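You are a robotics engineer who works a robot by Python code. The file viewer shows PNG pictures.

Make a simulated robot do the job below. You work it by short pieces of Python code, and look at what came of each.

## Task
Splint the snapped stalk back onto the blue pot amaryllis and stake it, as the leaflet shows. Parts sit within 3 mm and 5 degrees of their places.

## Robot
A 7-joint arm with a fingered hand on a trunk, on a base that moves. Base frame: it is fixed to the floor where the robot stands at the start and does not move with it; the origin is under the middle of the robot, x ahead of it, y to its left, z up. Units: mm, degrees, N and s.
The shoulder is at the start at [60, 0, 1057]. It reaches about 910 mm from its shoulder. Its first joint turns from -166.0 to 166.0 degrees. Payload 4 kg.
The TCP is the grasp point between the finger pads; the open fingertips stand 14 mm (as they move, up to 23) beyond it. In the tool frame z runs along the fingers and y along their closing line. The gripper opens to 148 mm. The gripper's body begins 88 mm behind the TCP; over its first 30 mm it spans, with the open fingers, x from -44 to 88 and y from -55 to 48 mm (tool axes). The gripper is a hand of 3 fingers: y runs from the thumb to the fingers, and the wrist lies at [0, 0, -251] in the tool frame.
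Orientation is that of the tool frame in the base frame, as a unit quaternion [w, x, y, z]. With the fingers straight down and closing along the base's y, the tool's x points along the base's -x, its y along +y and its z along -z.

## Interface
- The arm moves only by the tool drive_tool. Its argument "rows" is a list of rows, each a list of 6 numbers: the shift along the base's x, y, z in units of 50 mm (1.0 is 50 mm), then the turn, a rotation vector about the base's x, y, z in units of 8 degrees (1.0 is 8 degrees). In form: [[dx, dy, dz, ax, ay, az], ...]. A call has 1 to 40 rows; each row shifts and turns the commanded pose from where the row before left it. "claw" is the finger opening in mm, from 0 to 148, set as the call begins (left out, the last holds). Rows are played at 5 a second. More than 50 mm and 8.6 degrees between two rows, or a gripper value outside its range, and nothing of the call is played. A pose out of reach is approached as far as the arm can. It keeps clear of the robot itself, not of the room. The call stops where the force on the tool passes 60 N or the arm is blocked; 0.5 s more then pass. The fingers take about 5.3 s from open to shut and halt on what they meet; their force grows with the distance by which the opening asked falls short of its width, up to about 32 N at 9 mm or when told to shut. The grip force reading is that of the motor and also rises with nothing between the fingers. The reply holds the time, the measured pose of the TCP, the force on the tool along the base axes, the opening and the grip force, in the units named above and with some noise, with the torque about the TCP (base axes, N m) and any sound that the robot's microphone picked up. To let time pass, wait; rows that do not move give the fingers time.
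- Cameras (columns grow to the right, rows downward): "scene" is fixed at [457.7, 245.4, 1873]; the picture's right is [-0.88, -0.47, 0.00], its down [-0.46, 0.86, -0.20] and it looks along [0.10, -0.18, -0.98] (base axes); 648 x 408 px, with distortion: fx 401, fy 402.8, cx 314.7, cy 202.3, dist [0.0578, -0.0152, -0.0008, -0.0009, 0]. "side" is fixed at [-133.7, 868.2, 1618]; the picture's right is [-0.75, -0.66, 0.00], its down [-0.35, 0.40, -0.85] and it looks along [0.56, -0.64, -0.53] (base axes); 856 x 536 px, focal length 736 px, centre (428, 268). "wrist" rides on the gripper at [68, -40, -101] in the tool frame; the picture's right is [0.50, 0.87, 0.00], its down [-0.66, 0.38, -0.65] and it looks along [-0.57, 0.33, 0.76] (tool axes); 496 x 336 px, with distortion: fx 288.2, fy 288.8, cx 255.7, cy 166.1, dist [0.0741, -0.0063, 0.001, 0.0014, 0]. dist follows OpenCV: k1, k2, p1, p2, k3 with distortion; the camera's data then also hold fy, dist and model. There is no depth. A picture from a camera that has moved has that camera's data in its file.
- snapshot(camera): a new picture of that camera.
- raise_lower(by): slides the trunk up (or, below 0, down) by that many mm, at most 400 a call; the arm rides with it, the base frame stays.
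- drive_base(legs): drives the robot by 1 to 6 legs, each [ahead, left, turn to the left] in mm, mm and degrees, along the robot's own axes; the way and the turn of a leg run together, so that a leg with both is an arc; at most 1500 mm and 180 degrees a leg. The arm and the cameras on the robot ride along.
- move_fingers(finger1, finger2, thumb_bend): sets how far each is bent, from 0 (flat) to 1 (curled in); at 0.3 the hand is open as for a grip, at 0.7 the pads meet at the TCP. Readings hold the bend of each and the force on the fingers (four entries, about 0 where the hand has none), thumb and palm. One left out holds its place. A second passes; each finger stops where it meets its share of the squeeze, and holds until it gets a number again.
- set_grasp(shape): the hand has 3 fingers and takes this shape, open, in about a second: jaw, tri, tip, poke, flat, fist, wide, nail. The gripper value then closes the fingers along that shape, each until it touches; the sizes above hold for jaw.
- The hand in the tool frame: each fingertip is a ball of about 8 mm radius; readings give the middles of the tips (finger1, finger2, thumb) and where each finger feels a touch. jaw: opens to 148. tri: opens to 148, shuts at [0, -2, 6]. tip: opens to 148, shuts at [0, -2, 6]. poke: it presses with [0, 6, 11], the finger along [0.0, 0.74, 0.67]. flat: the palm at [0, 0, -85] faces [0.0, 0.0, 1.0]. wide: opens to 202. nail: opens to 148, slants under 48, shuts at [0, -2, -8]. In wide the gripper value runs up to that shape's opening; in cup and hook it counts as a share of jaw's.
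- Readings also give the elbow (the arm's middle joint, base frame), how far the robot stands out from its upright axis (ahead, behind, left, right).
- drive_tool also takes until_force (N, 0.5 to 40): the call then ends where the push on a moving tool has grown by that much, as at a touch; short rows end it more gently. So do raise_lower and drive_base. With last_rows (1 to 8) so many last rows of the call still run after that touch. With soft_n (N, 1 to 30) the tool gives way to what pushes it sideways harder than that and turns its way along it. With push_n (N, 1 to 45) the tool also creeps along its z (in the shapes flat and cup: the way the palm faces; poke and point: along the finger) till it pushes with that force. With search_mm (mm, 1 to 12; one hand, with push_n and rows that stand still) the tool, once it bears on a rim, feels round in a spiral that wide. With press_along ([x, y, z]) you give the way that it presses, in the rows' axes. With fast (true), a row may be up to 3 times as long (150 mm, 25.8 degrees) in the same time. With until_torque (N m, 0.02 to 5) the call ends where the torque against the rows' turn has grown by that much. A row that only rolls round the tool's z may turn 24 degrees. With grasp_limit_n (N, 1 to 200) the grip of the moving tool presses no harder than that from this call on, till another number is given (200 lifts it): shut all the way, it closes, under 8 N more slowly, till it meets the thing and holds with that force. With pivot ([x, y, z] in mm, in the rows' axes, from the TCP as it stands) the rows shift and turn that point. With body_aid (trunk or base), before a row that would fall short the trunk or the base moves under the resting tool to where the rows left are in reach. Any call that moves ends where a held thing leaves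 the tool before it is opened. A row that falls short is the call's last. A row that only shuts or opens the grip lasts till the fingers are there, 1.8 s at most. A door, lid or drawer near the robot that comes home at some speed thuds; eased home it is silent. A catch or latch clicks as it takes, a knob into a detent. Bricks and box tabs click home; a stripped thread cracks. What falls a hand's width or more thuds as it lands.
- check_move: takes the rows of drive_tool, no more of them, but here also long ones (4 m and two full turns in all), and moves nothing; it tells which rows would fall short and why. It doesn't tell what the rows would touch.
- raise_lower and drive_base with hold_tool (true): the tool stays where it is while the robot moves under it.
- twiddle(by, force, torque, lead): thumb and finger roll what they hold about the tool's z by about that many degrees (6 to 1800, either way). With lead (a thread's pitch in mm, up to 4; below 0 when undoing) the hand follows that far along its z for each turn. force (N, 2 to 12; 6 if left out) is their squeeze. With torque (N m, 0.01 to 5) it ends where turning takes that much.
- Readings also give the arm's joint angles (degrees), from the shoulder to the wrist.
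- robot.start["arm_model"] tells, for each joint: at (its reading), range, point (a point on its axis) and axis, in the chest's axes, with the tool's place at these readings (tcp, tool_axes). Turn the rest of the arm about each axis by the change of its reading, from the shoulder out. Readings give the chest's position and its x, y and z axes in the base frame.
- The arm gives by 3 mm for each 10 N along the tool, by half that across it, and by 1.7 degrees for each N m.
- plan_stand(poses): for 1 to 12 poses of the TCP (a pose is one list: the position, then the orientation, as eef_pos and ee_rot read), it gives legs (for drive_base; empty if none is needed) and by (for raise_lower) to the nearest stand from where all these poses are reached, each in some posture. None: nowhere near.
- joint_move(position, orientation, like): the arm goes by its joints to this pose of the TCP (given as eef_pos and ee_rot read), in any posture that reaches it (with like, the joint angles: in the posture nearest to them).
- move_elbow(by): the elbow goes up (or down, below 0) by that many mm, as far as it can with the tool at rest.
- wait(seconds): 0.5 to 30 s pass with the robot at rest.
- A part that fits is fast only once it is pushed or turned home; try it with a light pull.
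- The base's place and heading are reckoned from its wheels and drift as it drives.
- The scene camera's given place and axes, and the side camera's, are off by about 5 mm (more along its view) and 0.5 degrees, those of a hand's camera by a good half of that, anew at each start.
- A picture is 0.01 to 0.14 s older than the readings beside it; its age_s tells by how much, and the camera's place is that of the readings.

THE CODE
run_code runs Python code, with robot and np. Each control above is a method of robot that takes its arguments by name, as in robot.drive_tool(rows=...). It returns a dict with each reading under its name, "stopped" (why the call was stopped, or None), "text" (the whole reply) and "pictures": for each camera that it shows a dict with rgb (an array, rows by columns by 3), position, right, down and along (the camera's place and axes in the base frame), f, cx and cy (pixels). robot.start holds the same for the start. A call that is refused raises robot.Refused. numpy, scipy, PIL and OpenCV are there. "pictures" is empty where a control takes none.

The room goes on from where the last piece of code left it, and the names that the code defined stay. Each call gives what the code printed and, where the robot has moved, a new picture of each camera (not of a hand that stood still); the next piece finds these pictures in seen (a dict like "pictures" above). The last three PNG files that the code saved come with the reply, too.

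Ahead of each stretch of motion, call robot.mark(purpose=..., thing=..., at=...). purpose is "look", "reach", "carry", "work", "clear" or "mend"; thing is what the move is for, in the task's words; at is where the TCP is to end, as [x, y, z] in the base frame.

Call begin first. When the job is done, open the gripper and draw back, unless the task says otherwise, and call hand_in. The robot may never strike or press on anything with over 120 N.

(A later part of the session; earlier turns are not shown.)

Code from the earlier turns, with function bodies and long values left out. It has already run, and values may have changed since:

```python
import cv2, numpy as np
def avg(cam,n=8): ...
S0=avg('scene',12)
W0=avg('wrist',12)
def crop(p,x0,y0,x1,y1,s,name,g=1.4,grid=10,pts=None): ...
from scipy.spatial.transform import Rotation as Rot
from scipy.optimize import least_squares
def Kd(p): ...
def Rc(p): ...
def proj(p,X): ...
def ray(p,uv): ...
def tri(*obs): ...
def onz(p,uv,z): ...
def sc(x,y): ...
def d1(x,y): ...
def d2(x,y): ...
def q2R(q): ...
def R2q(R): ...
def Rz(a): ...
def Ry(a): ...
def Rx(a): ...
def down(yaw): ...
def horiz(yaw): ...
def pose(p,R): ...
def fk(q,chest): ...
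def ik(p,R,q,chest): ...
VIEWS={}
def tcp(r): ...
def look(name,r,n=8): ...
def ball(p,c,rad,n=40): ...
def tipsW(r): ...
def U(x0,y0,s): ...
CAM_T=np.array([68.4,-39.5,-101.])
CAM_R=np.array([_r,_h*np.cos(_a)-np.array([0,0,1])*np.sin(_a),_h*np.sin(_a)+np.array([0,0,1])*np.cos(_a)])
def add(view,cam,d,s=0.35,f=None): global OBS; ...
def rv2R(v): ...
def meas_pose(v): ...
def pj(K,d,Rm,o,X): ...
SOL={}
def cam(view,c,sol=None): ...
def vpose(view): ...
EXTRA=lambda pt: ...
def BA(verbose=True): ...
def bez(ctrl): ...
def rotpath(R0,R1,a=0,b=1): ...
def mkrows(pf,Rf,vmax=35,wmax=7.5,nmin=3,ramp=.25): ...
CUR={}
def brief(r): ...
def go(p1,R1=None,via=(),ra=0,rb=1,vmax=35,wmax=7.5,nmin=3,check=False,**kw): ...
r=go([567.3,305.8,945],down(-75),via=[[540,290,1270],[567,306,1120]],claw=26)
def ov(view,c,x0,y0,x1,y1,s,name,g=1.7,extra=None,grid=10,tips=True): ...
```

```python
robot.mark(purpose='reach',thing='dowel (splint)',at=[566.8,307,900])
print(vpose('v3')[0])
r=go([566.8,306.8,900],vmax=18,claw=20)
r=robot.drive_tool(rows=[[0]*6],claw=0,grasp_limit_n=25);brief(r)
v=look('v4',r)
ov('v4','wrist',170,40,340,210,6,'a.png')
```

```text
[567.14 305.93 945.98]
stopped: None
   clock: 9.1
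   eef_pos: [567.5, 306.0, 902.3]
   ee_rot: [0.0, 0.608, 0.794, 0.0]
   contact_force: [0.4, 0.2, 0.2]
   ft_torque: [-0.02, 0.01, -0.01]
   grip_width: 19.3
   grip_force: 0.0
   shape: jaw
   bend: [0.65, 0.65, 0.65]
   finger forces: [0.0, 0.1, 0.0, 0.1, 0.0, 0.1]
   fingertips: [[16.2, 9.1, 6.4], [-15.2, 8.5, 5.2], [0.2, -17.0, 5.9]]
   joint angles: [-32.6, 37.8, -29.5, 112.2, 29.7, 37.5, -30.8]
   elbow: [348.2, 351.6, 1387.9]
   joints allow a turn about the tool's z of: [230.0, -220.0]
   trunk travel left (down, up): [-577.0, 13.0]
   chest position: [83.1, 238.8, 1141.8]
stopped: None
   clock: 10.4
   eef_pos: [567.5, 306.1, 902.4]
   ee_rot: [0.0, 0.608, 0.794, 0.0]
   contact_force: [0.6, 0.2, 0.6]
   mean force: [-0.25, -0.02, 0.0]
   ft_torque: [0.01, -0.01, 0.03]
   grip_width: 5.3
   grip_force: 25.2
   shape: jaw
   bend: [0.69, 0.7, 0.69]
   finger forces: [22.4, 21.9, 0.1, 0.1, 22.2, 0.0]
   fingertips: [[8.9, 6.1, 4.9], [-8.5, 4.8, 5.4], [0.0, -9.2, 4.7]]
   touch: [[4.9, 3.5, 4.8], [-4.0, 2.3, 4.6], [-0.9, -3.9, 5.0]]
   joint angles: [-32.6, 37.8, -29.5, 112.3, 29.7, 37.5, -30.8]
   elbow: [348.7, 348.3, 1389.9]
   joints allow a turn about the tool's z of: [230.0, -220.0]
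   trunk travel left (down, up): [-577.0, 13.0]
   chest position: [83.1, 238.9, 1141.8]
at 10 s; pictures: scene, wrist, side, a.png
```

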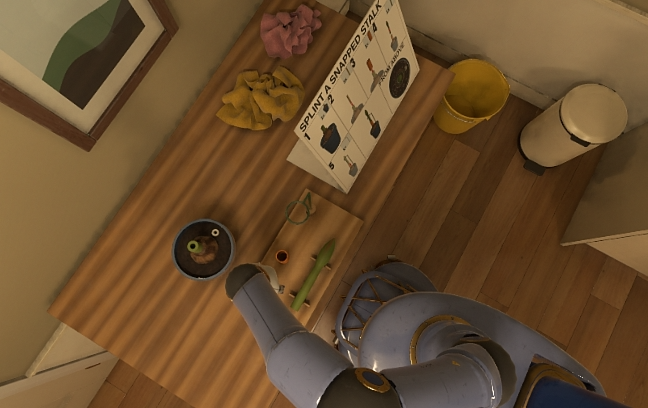

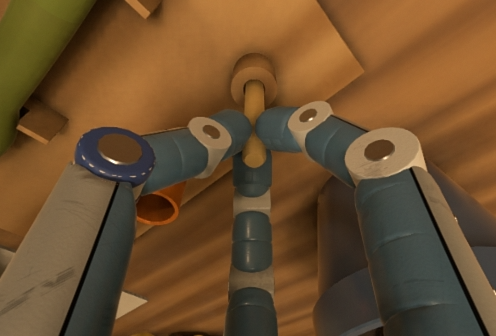

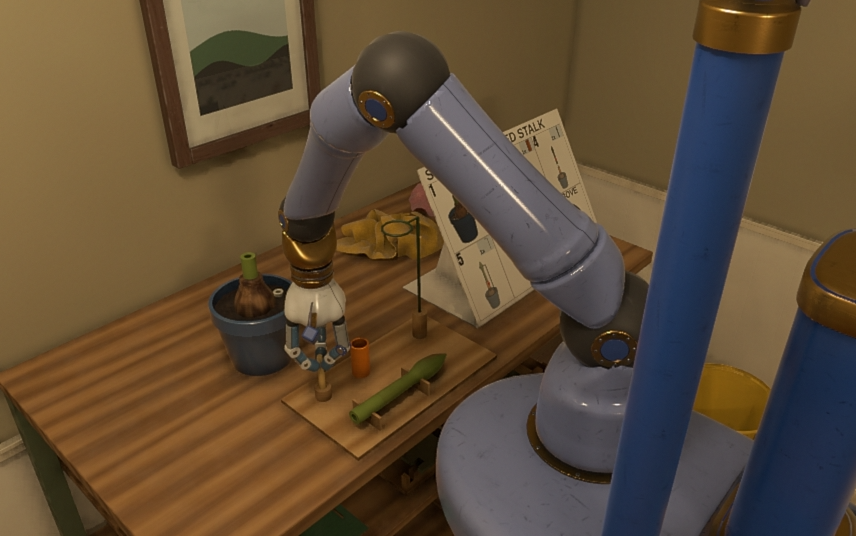

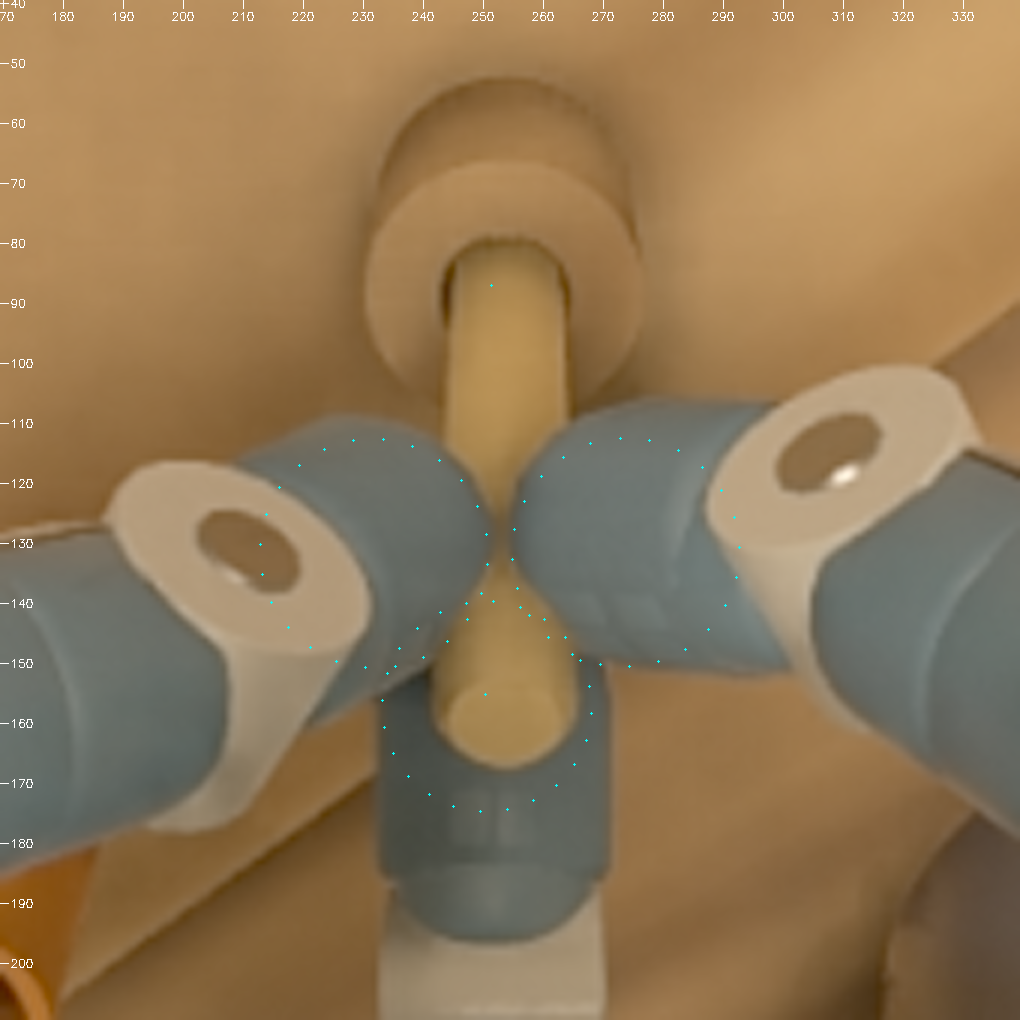

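```python
add('v4','wrist',{'dhole':(253.7,88.6)},.4)
def wcam(t,R):
    p=dict(W0);M=rv2R(SOL['he'][3:])@CAM_R@R.T;p['position']=np.array(t,float)+R@(CAM_T+SOL['he'][:3]);p['right'],p['down'],p['along']=M;return p
pt=SOL['pt']
for t,y in (([620,305,1090],-90),([650,305,1115],-90),([650,305,1115],-100),([680,303,1120],-110),([700,303,1125],-130),([727.4,302,1105],-150)):
    print(t,y,proj(wcam(t,down(y)),[pt['stump'],pt['socket'],np.array(t)-[0,0,73],pt['sleeve'],pt['ring'],pt['dhole'],pt['stakehole']]).round(0).tolist())
print(vpose('v4')[0],VIEWS['v4']['wrist']['position'])
crop(VIEWS['v4']['wrist'],120,170,200,240,10,'a.png',g=1.3)
crop(VIEWS['v4']['wrist'],330,50,390,100,10,'b.png',g=1.3)
```

```text
[620, 305, 1090] -90 [[378.0, 151.0], [316.0, 129.0], [252.0, 75.0], [168.0, 58.0], [66.0, 249.0], [206.0, -30.0], [131.0, 145.0]]
[650, 305, 1115] -90 [[338.0, 115.0], [290.0, 104.0], [252.0, 75.0], [145.0, 34.0], [39.0, 209.0], [181.0, -54.0], [114.0, 124.0]]
[650, 305, 1115] -100 [[350.0, 101.0], [304.0, 97.0], [252.0, 75.0], [155.0, 53.0], [80.0, 230.0], [177.0, -37.0], [141.0, 143.0]]
[680, 303, 1120] -110 [[319.0, 71.0], [288.0, 79.0], [252.0, 75.0], [141.0, 61.0], [84.0, 237.0], [147.0, -31.0], [147.0, 151.0]]
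[700, 303, 1125] -130 [[292.0, 50.0], [286.0, 65.0], [252.0, 75.0], [157.0, 95.0], [142.0, 259.0], [139.0, 15.0], [190.0, 171.0]]
[727.4, 302, 1105] -150 [[252.0, 67.0], [276.0, 72.0], [252.0, 75.0], [174.0, 136.0], [191.0, 298.0], [139.0, 70.0], [229.0, 195.0]]
[567.4  306.53 901.56] [ 511.3  362.7 1001.7]
at 10 s; pictures: a.png, b.png
```

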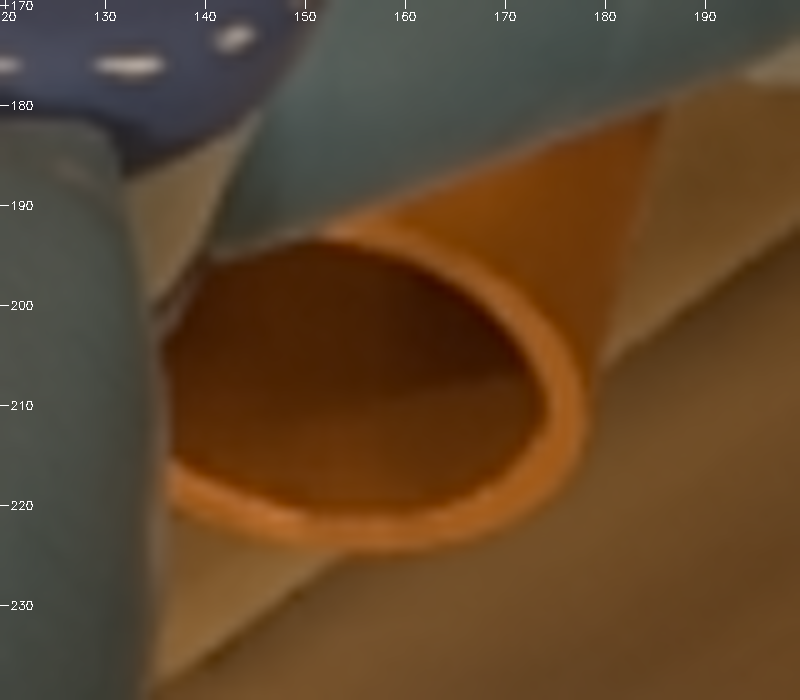

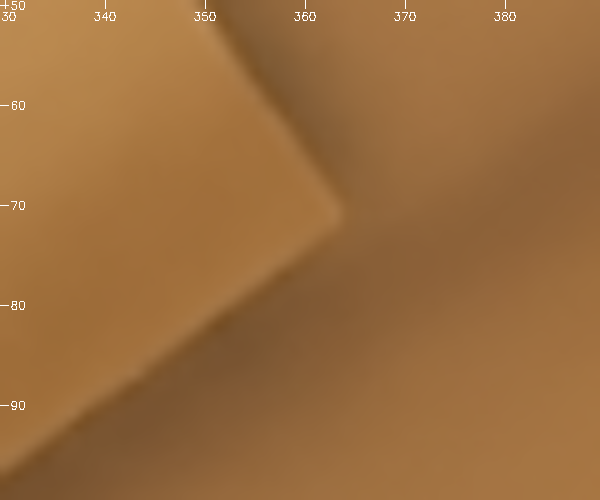

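```python
add('v4','wrist',{'bD':(364.3,70.9)},.6);add('v4','wrist',{'sleeve':(154.2,206.7)},1.0)
robot.mark(purpose='carry',thing='dowel (splint)',at=[727.4,302,1105])
r=go([683,303,1122],down(-105),via=[[566.8,306.8,1050],[566.8,306.8,1140]],ra=.15,vmax=32)
v=look('v5',r)
ov('v5','wrist',120,10,370,130,6,'a.png')
ov('v5','side',215,150,315,290,8,'b.png')
print(vpose('v5')[0])
```

```text
stopped: None
   clock: 13.5
   eef_pos: [682.2, 302.1, 1122.0]
   ee_rot: [-0.001, 0.792, 0.61, 0.0]
   contact_force: [0.4, 0.1, -0.8]
   ft_torque: [0.03, 0.01, 0.03]
   grip_width: 5.4
   grip_force: 24.9
   shape: jaw
   bend: [0.69, 0.7, 0.69]
   finger forces: [22.3, 21.9, 0.0, 0.0, 22.2, 0.0]
   fingertips: [[8.9, 6.1, 4.9], [-8.1, 5.0, 4.8], [0.0, -9.2, 4.7]]
   touch: [[5.7, 2.9, 4.5], [-3.4, 3.1, 4.8], [-0.7, -3.9, 4.5]]
   joint angles: [-30.0, 39.5, -42.3, 67.4, 25.7, 82.0, 6.1]
   elbow: [358.8, 336.1, 1382.4]
   joints allow a turn about the tool's z of: [180.0, -200.0]
   trunk travel left (down, up): [-577.0, 13.0]
   chest position: [83.0, 238.8, 1141.8]
[ 681.9   302.97 1121.99]
at 13 s; pictures: scene, wrist, side, a.png, b.png
```

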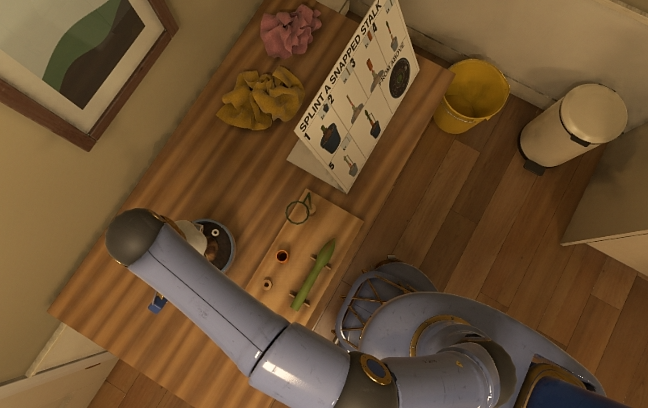

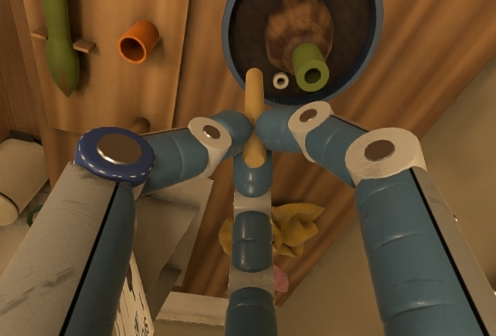

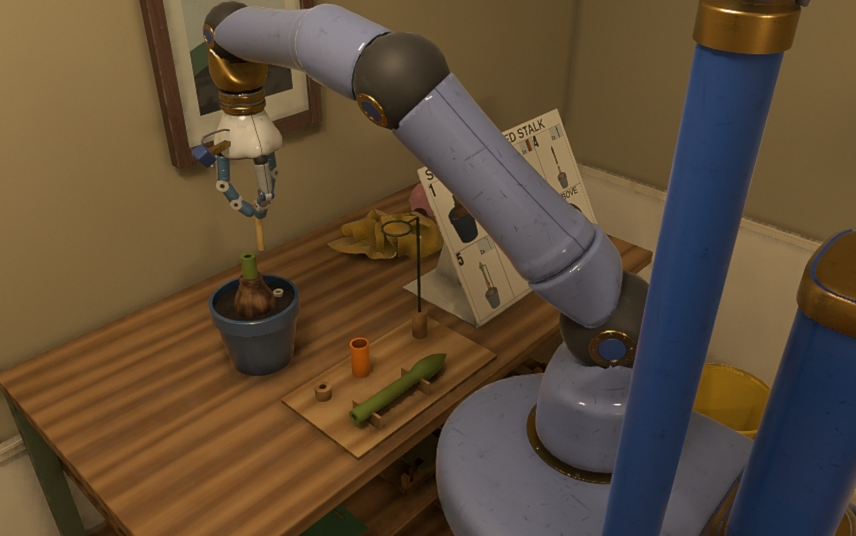

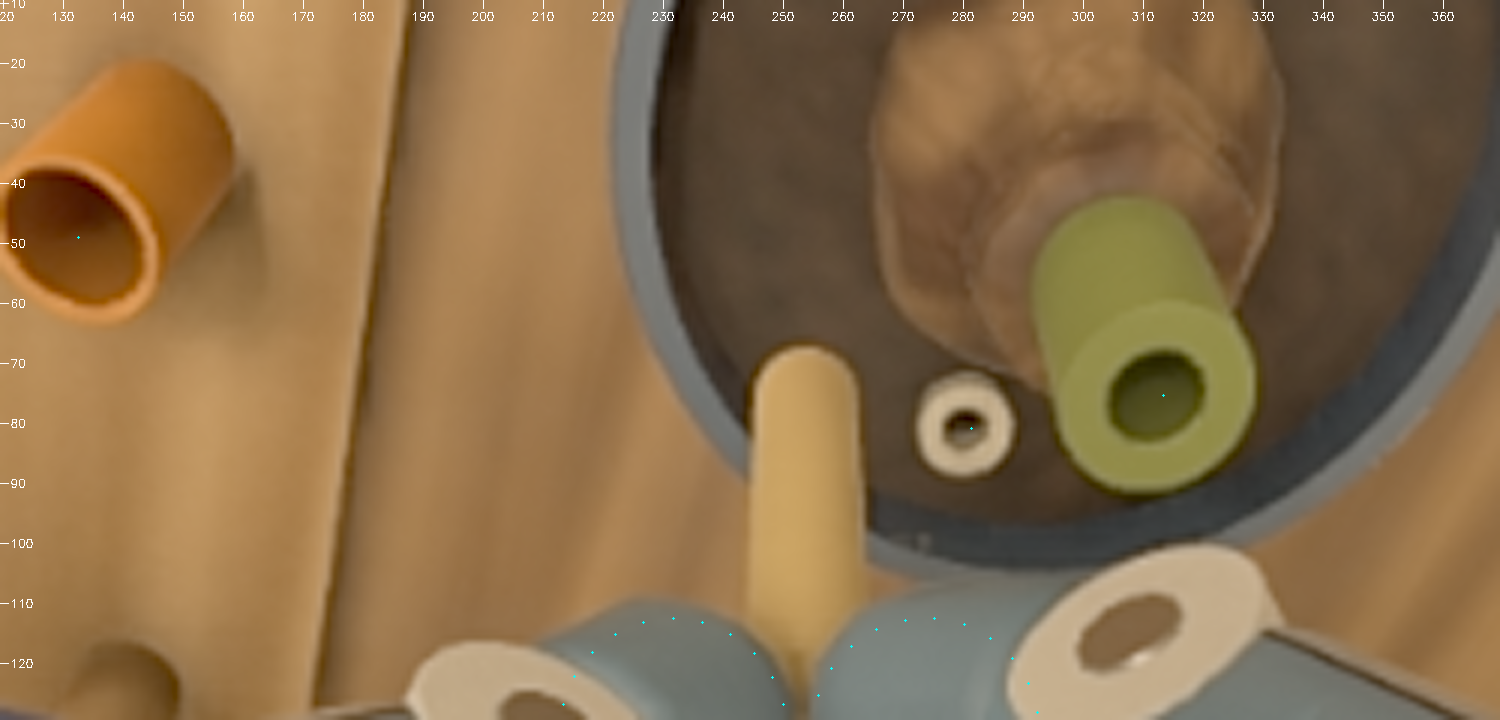

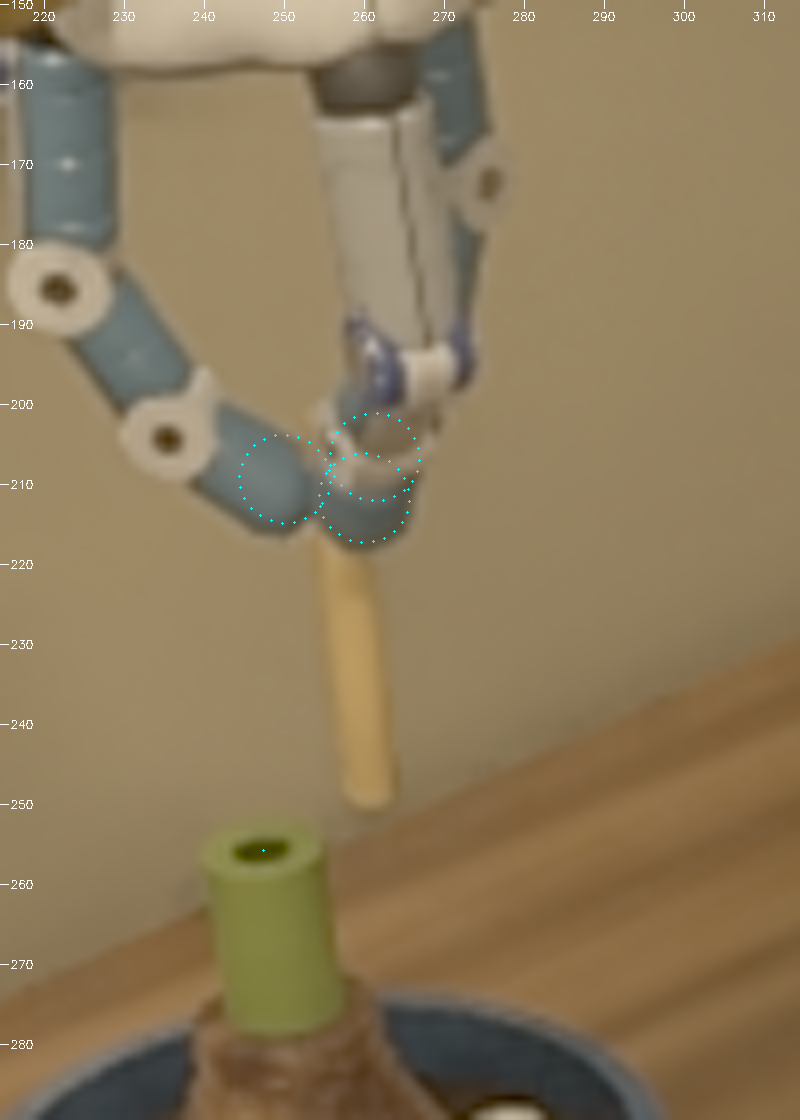

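```python
f=U(120,10,6)
add('v5','wrist',{'stump':(1156,396),'socket':(965,425),'sleeve':(76,238)},.3,f)
add('v5','wrist',{'T_dend':(253.7,75.3),'T_dtop':(253.6,160)},.4);add('v5','side',{'T_dend':(260.7,248.9)},.3)
add('v5','side',{'T_dtop':(256.2,202.5)},2)
add('v5','side',{'tip0':(249.3,209.8),'tip2':(260.1,212)},.7)
BA()
from scipy.ndimage import map_coordinates,gaussian_filter1d
def lin(im): return (im/255.)**2.2
def edge_search(im,uv,nrm,w=2.5):
    # subpixel colour edge along normals
    t=np.arange(-w-1,w+1.01,.1);out=[];st=[]
    for a,n in zip(uv,nrm):
        q=a+np.outer(t,n);pr=np.stack([map_coordinates(im[...,c],[q[:,1],q[:,0]],order=1,mode='nearest') for c in range(3)],1)
        g=np.linalg.norm(gaussian_filter1d(pr,5,axis=0,order=1),axis=1)*10;g[np.abs(t)>w]=0
        i=np.argmax(g);out.append(a+t[i]*n);st.append(g[i])
    return np.array(out),np.array(st)
def circ(c,rad,ax=(0,0,1),ang=None):
    ax=np.array(ax,float);ax/=np.linalg.norm(ax);a=np.array([1.,0,0]) if abs(ax[0])<.9 else np.array([0,1.,0]);a=a-ax*(a@ax);a/=np.linalg.norm(a);b=np.cross(ax,a)
    t=np.radians(np.arange(0,360,10) if ang is None else ang)
    return np.array(c)+rad*(np.outer(np.cos(t),a)+np.outer(np.sin(t),b))
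def fitcirc(p,c,rad,ang=None,w=2.0,ax=(0,0,1),it=3):
    c=np.array(c,float);ang=np.arange(0,360,8.) if ang is None else np.array(ang,float)
    for i in range(it):
        uv=proj(p,circ(c,rad,ax,ang));tg=proj(p,circ(c,rad,ax,ang+.5))-uv;n=np.c_[tg[:,1],-tg[:,0]];n/=np.linalg.norm(n,axis=1)[:,None]
        e,s=edge_search(p['rgb'],uv,n,w)
        o=least_squares(lambda x:((proj(p,circ([x[0],x[1],c[2]],x[2],ax,ang))-e)*n).sum(1),[c[0],c[1],rad],loss='cauchy',f_scale=.3)
        c[:2]=o.x[:2];rad=o.x[2]
    return c,round(rad,2),proj(p,c)[0],round(float(np.median(abs(o.fun))),2)
pt=SOL['pt'];w=cam('v5','wrist')
for n,rr in (('stump',5.2),('stump',11),('socket',7.5),('socket',3.3),('sleeve',11.5),('sleeve',14)):
    print(n,fitcirc(w,pt[n],rr,w=1.2))
```

```text
cost 41.561410448676 133
he [-3.56  3.71  3.58  0.08 -0.37  0.22] [0.45 0.46 0.52 0.08 0.1  0.14]
scene [-2.76  0.84  6.52  0.15  0.39  0.19] [2.05 2.03 1.91 0.13 0.13 0.16]
side [  4.01 -10.26   0.92   0.46   0.01   0.09] [2.59 3.13 2.78 0.17 0.16 0.1 ]
T_dend [ 1.52  0.56 70.64] [0.51 0.47 0.97]
T_dtop [-1.11  2.17 -5.67] [2.53 1.51 3.51]
bA [602.39  37.15 826.49] [1.   0.69 1.29]
bB [423.74  43.55 826.37] [1.   0.99 1.32]
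bC [434.33 362.86 826.48] [0.75 1.05 1.26]
bD [613.47 355.61 826.37] [0.89 0.55 1.29]
budtip [470.87 122.44 852.02] [0.94 0.86 1.73]
dhole [566.5  307.65 848.57] [0.63 0.54 1.19]
dowel [567.03 307.3  908.14] [0.58 0.48 0.83]
ring [ 560.44  137.93 1062.35] [0.57 0.45 0.66]
sleeve [564.62 227.4  887.67] [0.53 0.5  0.78]
socket [725.6  255.64 930.57] [0.65 0.61 0.81]
stakehole [559.46  88.18 876.96] [0.73 0.6  1.07]
staketop [ 559.45   91.55 1063.26] [0.63 0.46 0.74]
stalkend [478.16 325.75 852.68] [1.69 1.52 2.48]
stump [ 727.42  301.99 1019.77] [0.68 0.61 0.81]
res ('v2', 'scene', 'tip0') [-0.35 -1.55]
stump (array([ 727.38,  301.95, 1019.77]), np.float64(5.77), array([312.16,  75.7 ]), 0.1)
stump (array([ 727.58,  301.66, 1019.77]), np.float64(11.58), array([312.26,  76.15]), 0.09)
socket (array([725.68, 255.07, 930.57]), np.float64(8.17), array([280.34,  81.24]), 0.09)
socket (array([725.64, 255.17, 930.57]), np.float64(4.01), array([280.34,  81.14]), 0.09)
sleeve (array([564.08, 227.  , 887.67]), np.float64(12.37), array([131.74,  49.28]), 0.1)
sleeve (array([565.43, 226.71, 887.67]), np.float64(13.48), array([133.05,  49.9 ]), 0.37)
at 13 s; pictures: none, as the robot has not moved
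```

```python
def align(R,a_tool,target):
    a=R@(np.array(a_tool,float)/np.linalg.norm(a_tool));c=np.cross(a,target);s=np.linalg.norm(c)
    return R if s<1e-9 else Rot.from_rotvec(c/s*np.arctan2(s,a@target)).as_matrix()@R
e=SOL['pt']['T_dend'];R1=align(down(-150),e-[0.4,0.55,4.8],np.array([0,0,-1.]))
p1=np.array([727.45,301.85,1029.5])-R1@e;print(p1)
robot.mark(purpose='carry',thing='dowel (splint)',at=list(map(float,p1)))
r=go(p1,R1,via=[[724,302,1122]],vmax=20)
v=look('v6',r)
ov('v6','wrist',205,25,305,115,10,'a.png')
ov('v6','side',220,205,275,285,12,'b.png')
ov('v6','wrist',0,0,496,336,3,'c.png',grid=20)
print(vpose('v6')[0])
```

```text
[ 726.9   302.17 1100.15]
stopped: None
   clock: 15.7
   eef_pos: [726.7, 300.8, 1100.9]
   ee_rot: [0.0, 0.966, 0.259, -0.008]
   contact_force: [0.6, 0.1, -0.1]
   ft_torque: [0.02, 0.02, -0.02]
   grip_width: 5.4
   grip_force: 24.8
   shape: jaw
   bend: [0.69, 0.7, 0.69]
   finger forces: [22.2, 22.1, 0.1, 0.1, 22.6, 0.1]
   fingertips: [[8.9, 6.1, 4.9], [-8.0, 5.0, 5.2], [0.0, -9.2, 4.7]]
   touch: [[5.5, 2.6, 5.2], [-3.6, 1.3, 5.4], [0.4, -3.7, 5.0]]
   joint angles: [-25.9, 52.3, -48.8, 51.2, 36.0, 89.6, 50.1]
   elbow: [410.2, 336.0, 1329.6]
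   joints allow a turn about the tool's z of: [130.0, -240.0]
   trunk travel left (down, up): [-577.0, 13.0]
   chest position: [83.1, 239.0, 1141.8]
[ 726.25  301.31 1100.53]
at 16 s; pictures: scene, wrist, side, a.png, b.png, c.png
```

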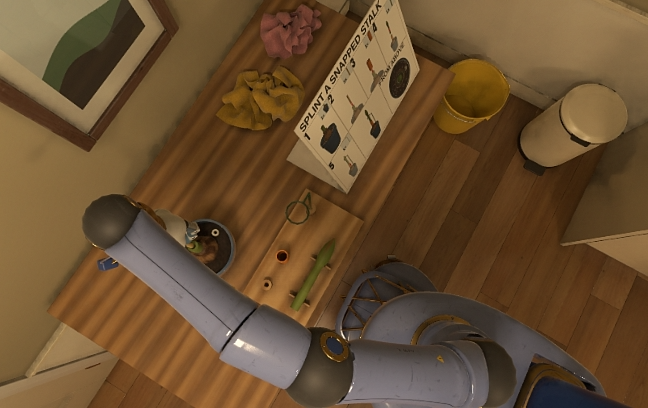

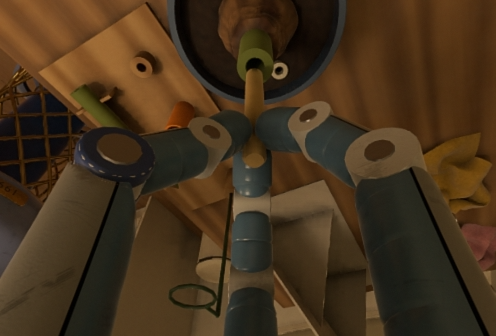

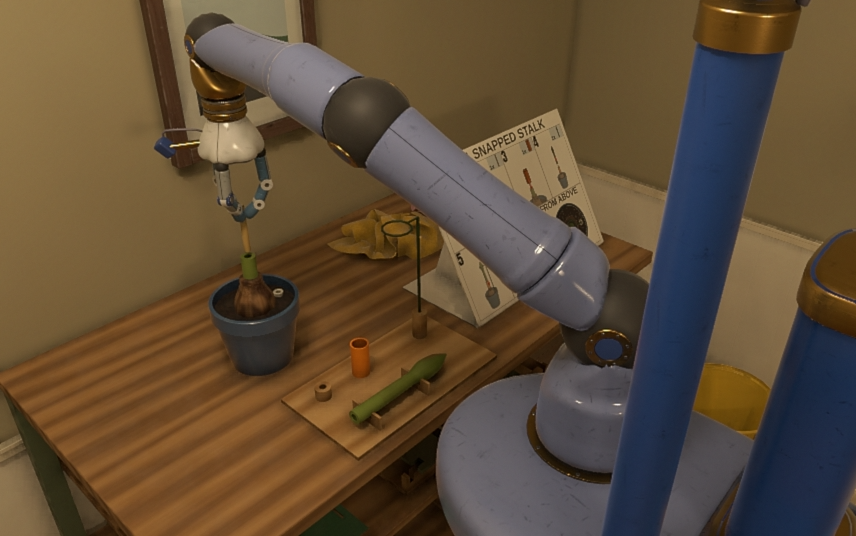

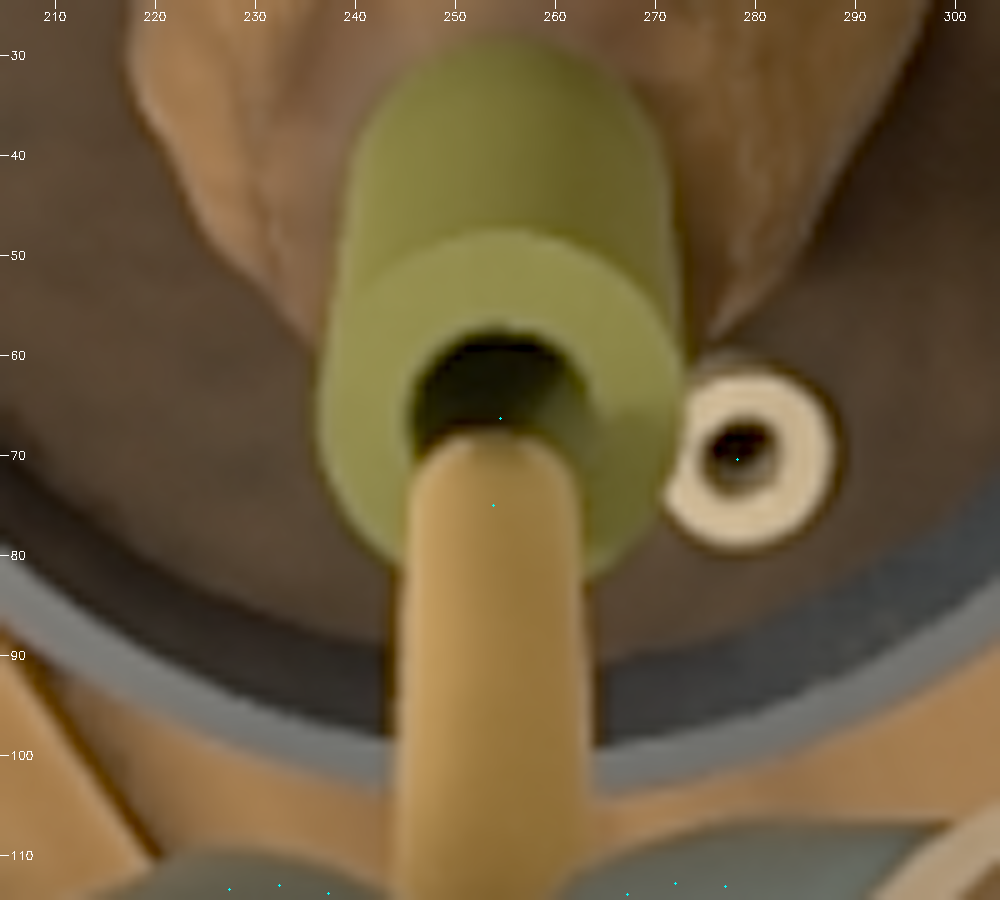

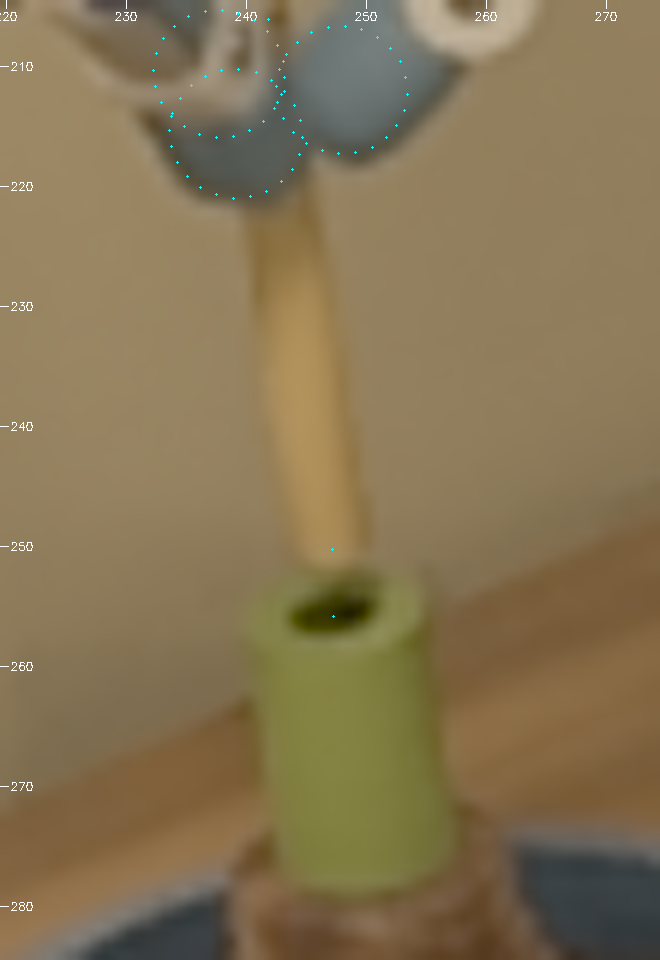

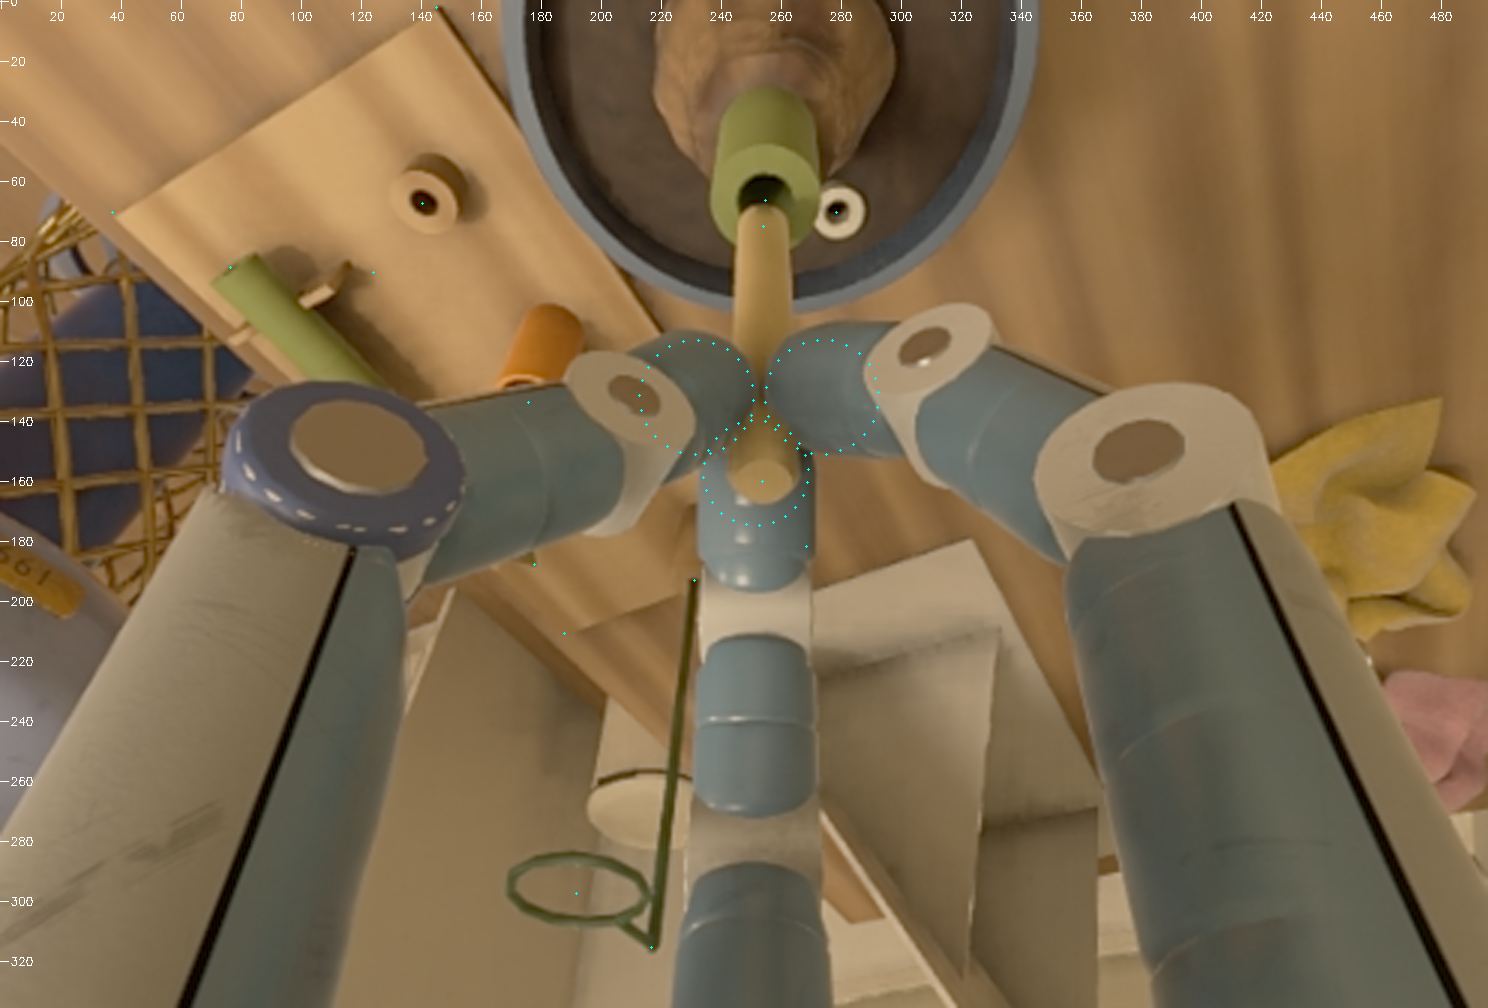

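```python
def cyl_off(p,a,b,rad,n=12,w=2.0):
    # silhouette edges of a cylinder a->b: sideways offset (mm, along nv) and radius at n stations
    a=np.array(a,float);b=np.array(b,float);ax=(b-a)/np.linalg.norm(b-a);out=[]
    for s in np.linspace(0,1,n):
        c=a+(b-a)*s;v=c-p['position'];v=v-ax*(v@ax);d=np.linalg.norm(v);v/=d;nv=np.cross(v,ax);o=[]
        for sg in (1,-1):
            X=c-v*rad**2/d+sg*nv*rad*np.sqrt(1-rad**2/d**2);uv=proj(p,[X,X+nv,X+ax]);tg=uv[2]-uv[0];nn=np.array([tg[1],-tg[0]])/np.linalg.norm(tg)
            e,st=edge_search(p['rgb'],uv[:1],[nn],w);o.append(((e[0]-uv[0])@nn)/((uv[1]-uv[0])@nn))
        out.append([s*np.linalg.norm(b-a),(o[0]+o[1])/2,rad+(o[0]-o[1])/2])
    return np.array(out),nv
w=cam('v6','wrist');pt=SOL['pt']
a=fitcirc(w,pt['stump'],11.5,ang=np.arange(-70,190,6));b=fitcirc(w,pt['stump'],5.7,ang=np.arange(-20,160,6));print(a,b)
c=fitcirc(w,pt['socket'],8.1,w=1.2);d=fitcirc(w,pt['dhole'],5.8);g=fitcirc(w,pt['ring'],23.5,w=1.2);print(c,d,g)
add('v6','wrist',{'stump':(a[2]+b[2])/2,'socket':c[2],'dhole':d[2],'ring':g[2],'T_dend':(253.8,75.3)},.3)
add('v6','wrist',{'staketop':(217.3,315),'stakehole':(230.8,193),'bC':(37.5,71)},.6)
add('v6','side',{'T_dend':(246.9,250.6)},.3)
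add('v5','wrist',{'stump':(312.2,75.9),'socket':(280.34,81.1),'sleeve':(131.9,49.3)},.3)
BA()
t,R=vpose('v6');pt=SOL['pt'];print(t,'end - stump',t+R@pt['T_dend']-pt['stump'])
sd=cam('v6','side')
print(cyl_off(sd,pt['stump']+[0,0,14],pt['stump']+[0,0,60],5))
print(cyl_off(sd,pt['stump']+[0,0,-25],pt['stump']+[0,0,-3],11.5,6))
```

```text
(array([ 727.38,  301.67, 1019.77]), np.float64(11.56), array([254.75,  66.83]), 0.11) (array([ 727.3 ,  301.72, 1019.77]), np.float64(5.91), array([254.61,  66.84]), 0.08)
(array([726.14, 255.15, 930.57]), np.float64(8.0), array([279.03,  70.65]), 0.11) (array([567.25, 307.37, 848.57]), np.float64(5.5), array([140.89,  67.17]), 0.08) (array([ 559.2 ,  135.25, 1062.35]), np.float64(23.33), array([192.32, 298.81]), 0.32)
cost 44.43549546122283 151
he [-3.57  3.74  3.76  0.1  -0.35  0.15] [0.41 0.4  0.49 0.07 0.08 0.11]
scene [-2.85  0.61  6.76  0.16  0.4   0.15] [1.94 1.94 1.86 0.12 0.12 0.14]
side [ 4.48 -9.5   1.17  0.46 -0.04  0.05] [2.44 3.   2.65 0.16 0.15 0.09]
T_dend [ 1.53  0.51 70.36] [0.36 0.35 0.67]
T_dtop [-0.96  2.05 -5.79] [2.53 1.49 3.51]
bA [602.16  37.08 826.69] [0.83 0.59 1.05]
bB [423.62  43.56 826.58] [0.93 0.93 1.07]
bC [434.57 362.73 826.69] [0.64 0.72 0.97]
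bD [613.62 355.52 826.58] [0.73 0.51 1.05]
budtip [470.82 122.46 852.08] [0.9  0.8  1.71]
dhole [566.87 307.5  848.05] [0.47 0.41 0.87]
dowel [567.17 307.24 908.16] [0.49 0.42 0.76]
ring [ 560.17  137.61 1062.87] [0.48 0.39 0.56]
sleeve [564.58 227.42 887.72] [0.45 0.43 0.73]
socket [725.87 255.21 930.51] [0.46 0.49 0.7 ]
stakehole [559.27  88.17 877.04] [0.61 0.51 0.94]
staketop [ 559.5    91.4  1062.98] [0.55 0.41 0.62]
stalkend [478.27 325.77 852.72] [1.66 1.5  2.45]
stump [ 727.37  301.91 1020.  ] [0.47 0.48 0.65]
res ('v0', 'scene', 'staketop') [-0.36  0.59]
res ('v2', 'scene', 'tip0') [-0.36 -1.6 ]
[ 726.13  301.44 1100.33] end - stump [-0.85 -0.52  9.95]
(array([[ 0.  ,  0.75,  3.19],
       [ 4.18,  0.37,  3.27],
       [ 8.36,  0.37,  3.42],
       [12.55,  0.07,  3.72],
       [16.73,  0.15,  3.65],
       [20.91,  0.15,  4.1 ],
       [25.09,  0.67,  3.29],
       [29.27,  1.04,  3.07],
       [33.45,  0.07,  4.33],
       [37.64,  1.41,  5.08],
       [41.82,  1.18,  4.85],
       [46.  ,  0.96,  4.78]]), array([-0.54, -0.84,  0.  ]))
(array([[ 0.  , -0.31, 11.65],
       [ 4.4 ,  0.08, 11.58],
       [ 8.8 ,  0.61, 11.66],
       [13.2 , -1.3 , 10.2 ],
       [17.6 , -0.24,  8.83],
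       [22.  ,  0.22,  9.9 ]]), array([-0.54, -0.84,  0.  ]))
at 16 s; pictures: none, as the robot has not moved
```

```python
p0=CUR['p'].copy();d=np.array([.75,.5,0])
robot.mark(purpose='work',thing='dowel (splint) into the stump',at=list(map(float,p0+d+[0,0,-50])))
r=go(p0+d+[0,0,-58],via=[p0+d+[0,0,-2],p0+d+[0,0,-4],p0+d+[0,0,-6]],vmax=4.5,until_force=4)
v=look('v7',r)
ov('v7','wrist',190,40,320,190,6,'a.png')
ov('v7','side',220,205,275,285,12,'b.png')
```

```text
stopped: stopped in row 15: the force on the tool changed by as much as was asked; the commanded pose now lies on the row's line, as far along as the tool got
   clock: 19.1
   eef_pos: [726.3, 301.3, 1056.9]
   ee_rot: [0.001, 0.966, 0.26, -0.008]
   contact_force: [0.3, 0.5, 2.1]
   ft_torque: [0.0, -0.01, 0.03]
   grip_width: 5.6
   grip_force: 25.0
   shape: jaw
   bend: [0.69, 0.7, 0.69]
   finger forces: [23.0, 23.2, 0.0, 0.0, 23.5, 0.0]
   fingertips: [[8.9, 6.1, 4.9], [-8.0, 5.0, 5.2], [0.0, -9.2, 4.7]]
   touch: [[4.8, 3.2, 4.6], [-4.1, 2.4, 5.3], [0.0, -4.2, 5.1]]
   joint angles: [-27.3, 53.6, -47.5, 57.3, 36.2, 83.0, 48.6]
   elbow: [408.9, 347.2, 1322.8]
   joints allow a turn about the tool's z of: [130.0, -240.0]
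   trunk travel left (down, up): [-578.0, 12.0]
   chest position: [83.0, 238.8, 1141.8]
   stopped in row 15: the force on the tool changed by as much as was asked; the commanded pose now lies on the row's line, as far along as the tool got
at 19 s; pictures: scene, wrist, side, a.png, b.png
```

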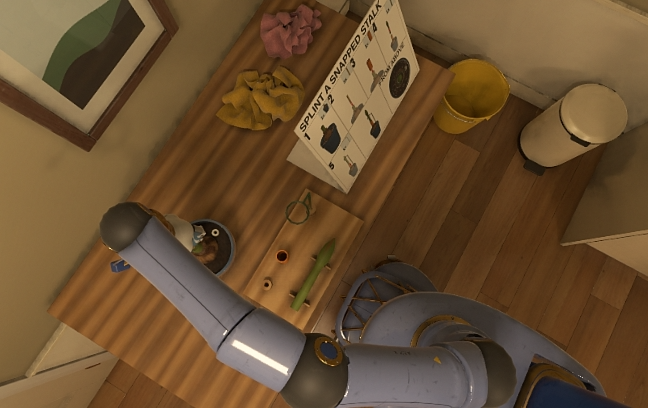

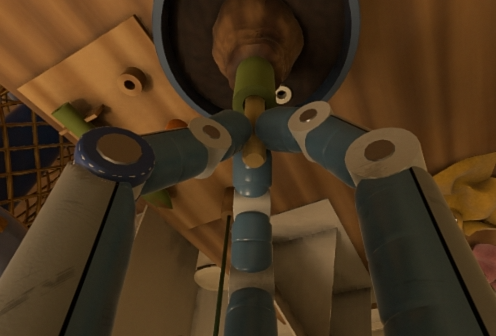

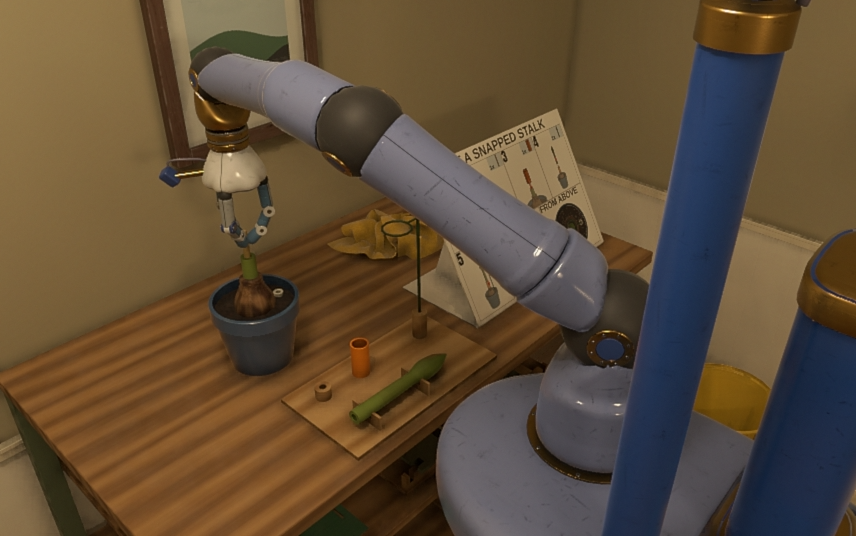

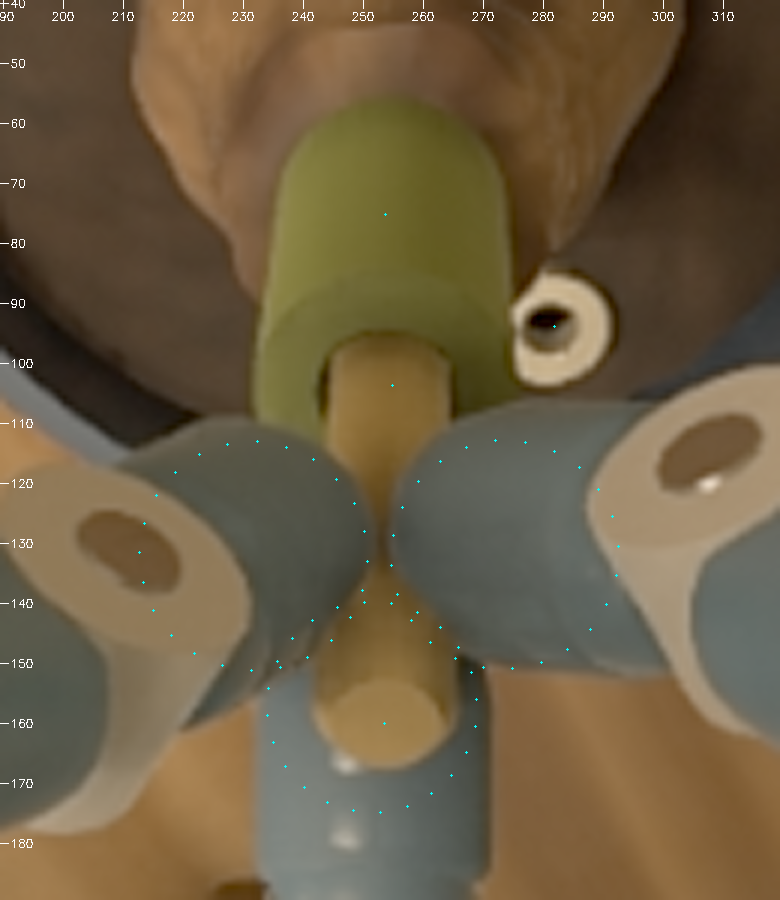

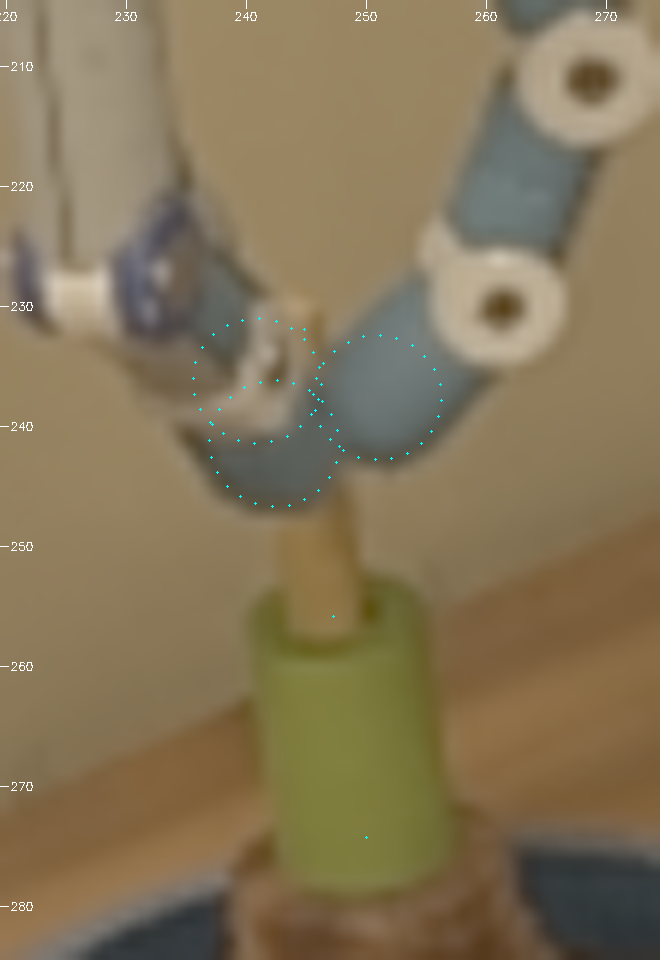

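```python
robot.mark(purpose='work',thing='press the dowel home',at=[727.4,302,1051])
r=robot.drive_tool(rows=[[0,0,-1.2/50,0,0,0]]*12,until_force=15);brief(r)
v=look('v8',r)
ov('v8','wrist',190,40,320,190,6,'a.png')
ov('v8','side',220,205,275,285,12,'b.png')
print(vpose('v7')[0],vpose('v8')[0])
```

```text
stopped: stopped in row 9: the force on the tool changed by as much as was asked; the commanded pose now lies on the row's line, as far along as the tool got
   clock: 21.3
   eef_pos: [726.7, 300.8, 1056.6]
   ee_rot: [0.001, 0.965, 0.261, -0.005]
   contact_force: [-0.2, -0.5, 4.0]
   ft_torque: [-0.01, 0.01, 0.01]
   grip_width: 5.8
   grip_force: 24.8
   shape: jaw
   bend: [0.69, 0.7, 0.69]
   finger forces: [24.7, 25.2, 0.0, 0.1, 25.8, 0.0]
   fingertips: [[8.9, 6.1, 4.9], [-7.3, 4.9, 4.6], [0.0, -9.2, 4.7]]
   touch: [[4.9, 3.3, 4.5], [-3.3, 2.2, 4.8], [-0.4, -3.5, 5.0]]
   joint angles: [-27.4, 53.3, -47.3, 57.8, 36.1, 82.3, 48.4]
   elbow: [409.2, 349.1, 1324.0]
   joints allow a turn about the tool's z of: [130.0, -240.0]
   trunk travel left (down, up): [-578.0, 12.0]
   chest position: [82.9, 238.9, 1141.6]
   stopped in row 9: the force on the tool changed by as much as was asked; the commanded pose now lies on the row's line, as far along as the tool got
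[ 726.11  302.58 1056.76] [ 727.13  301.71 1056.28]
at 21 s; pictures: scene, wrist, side, a.png, b.png
```

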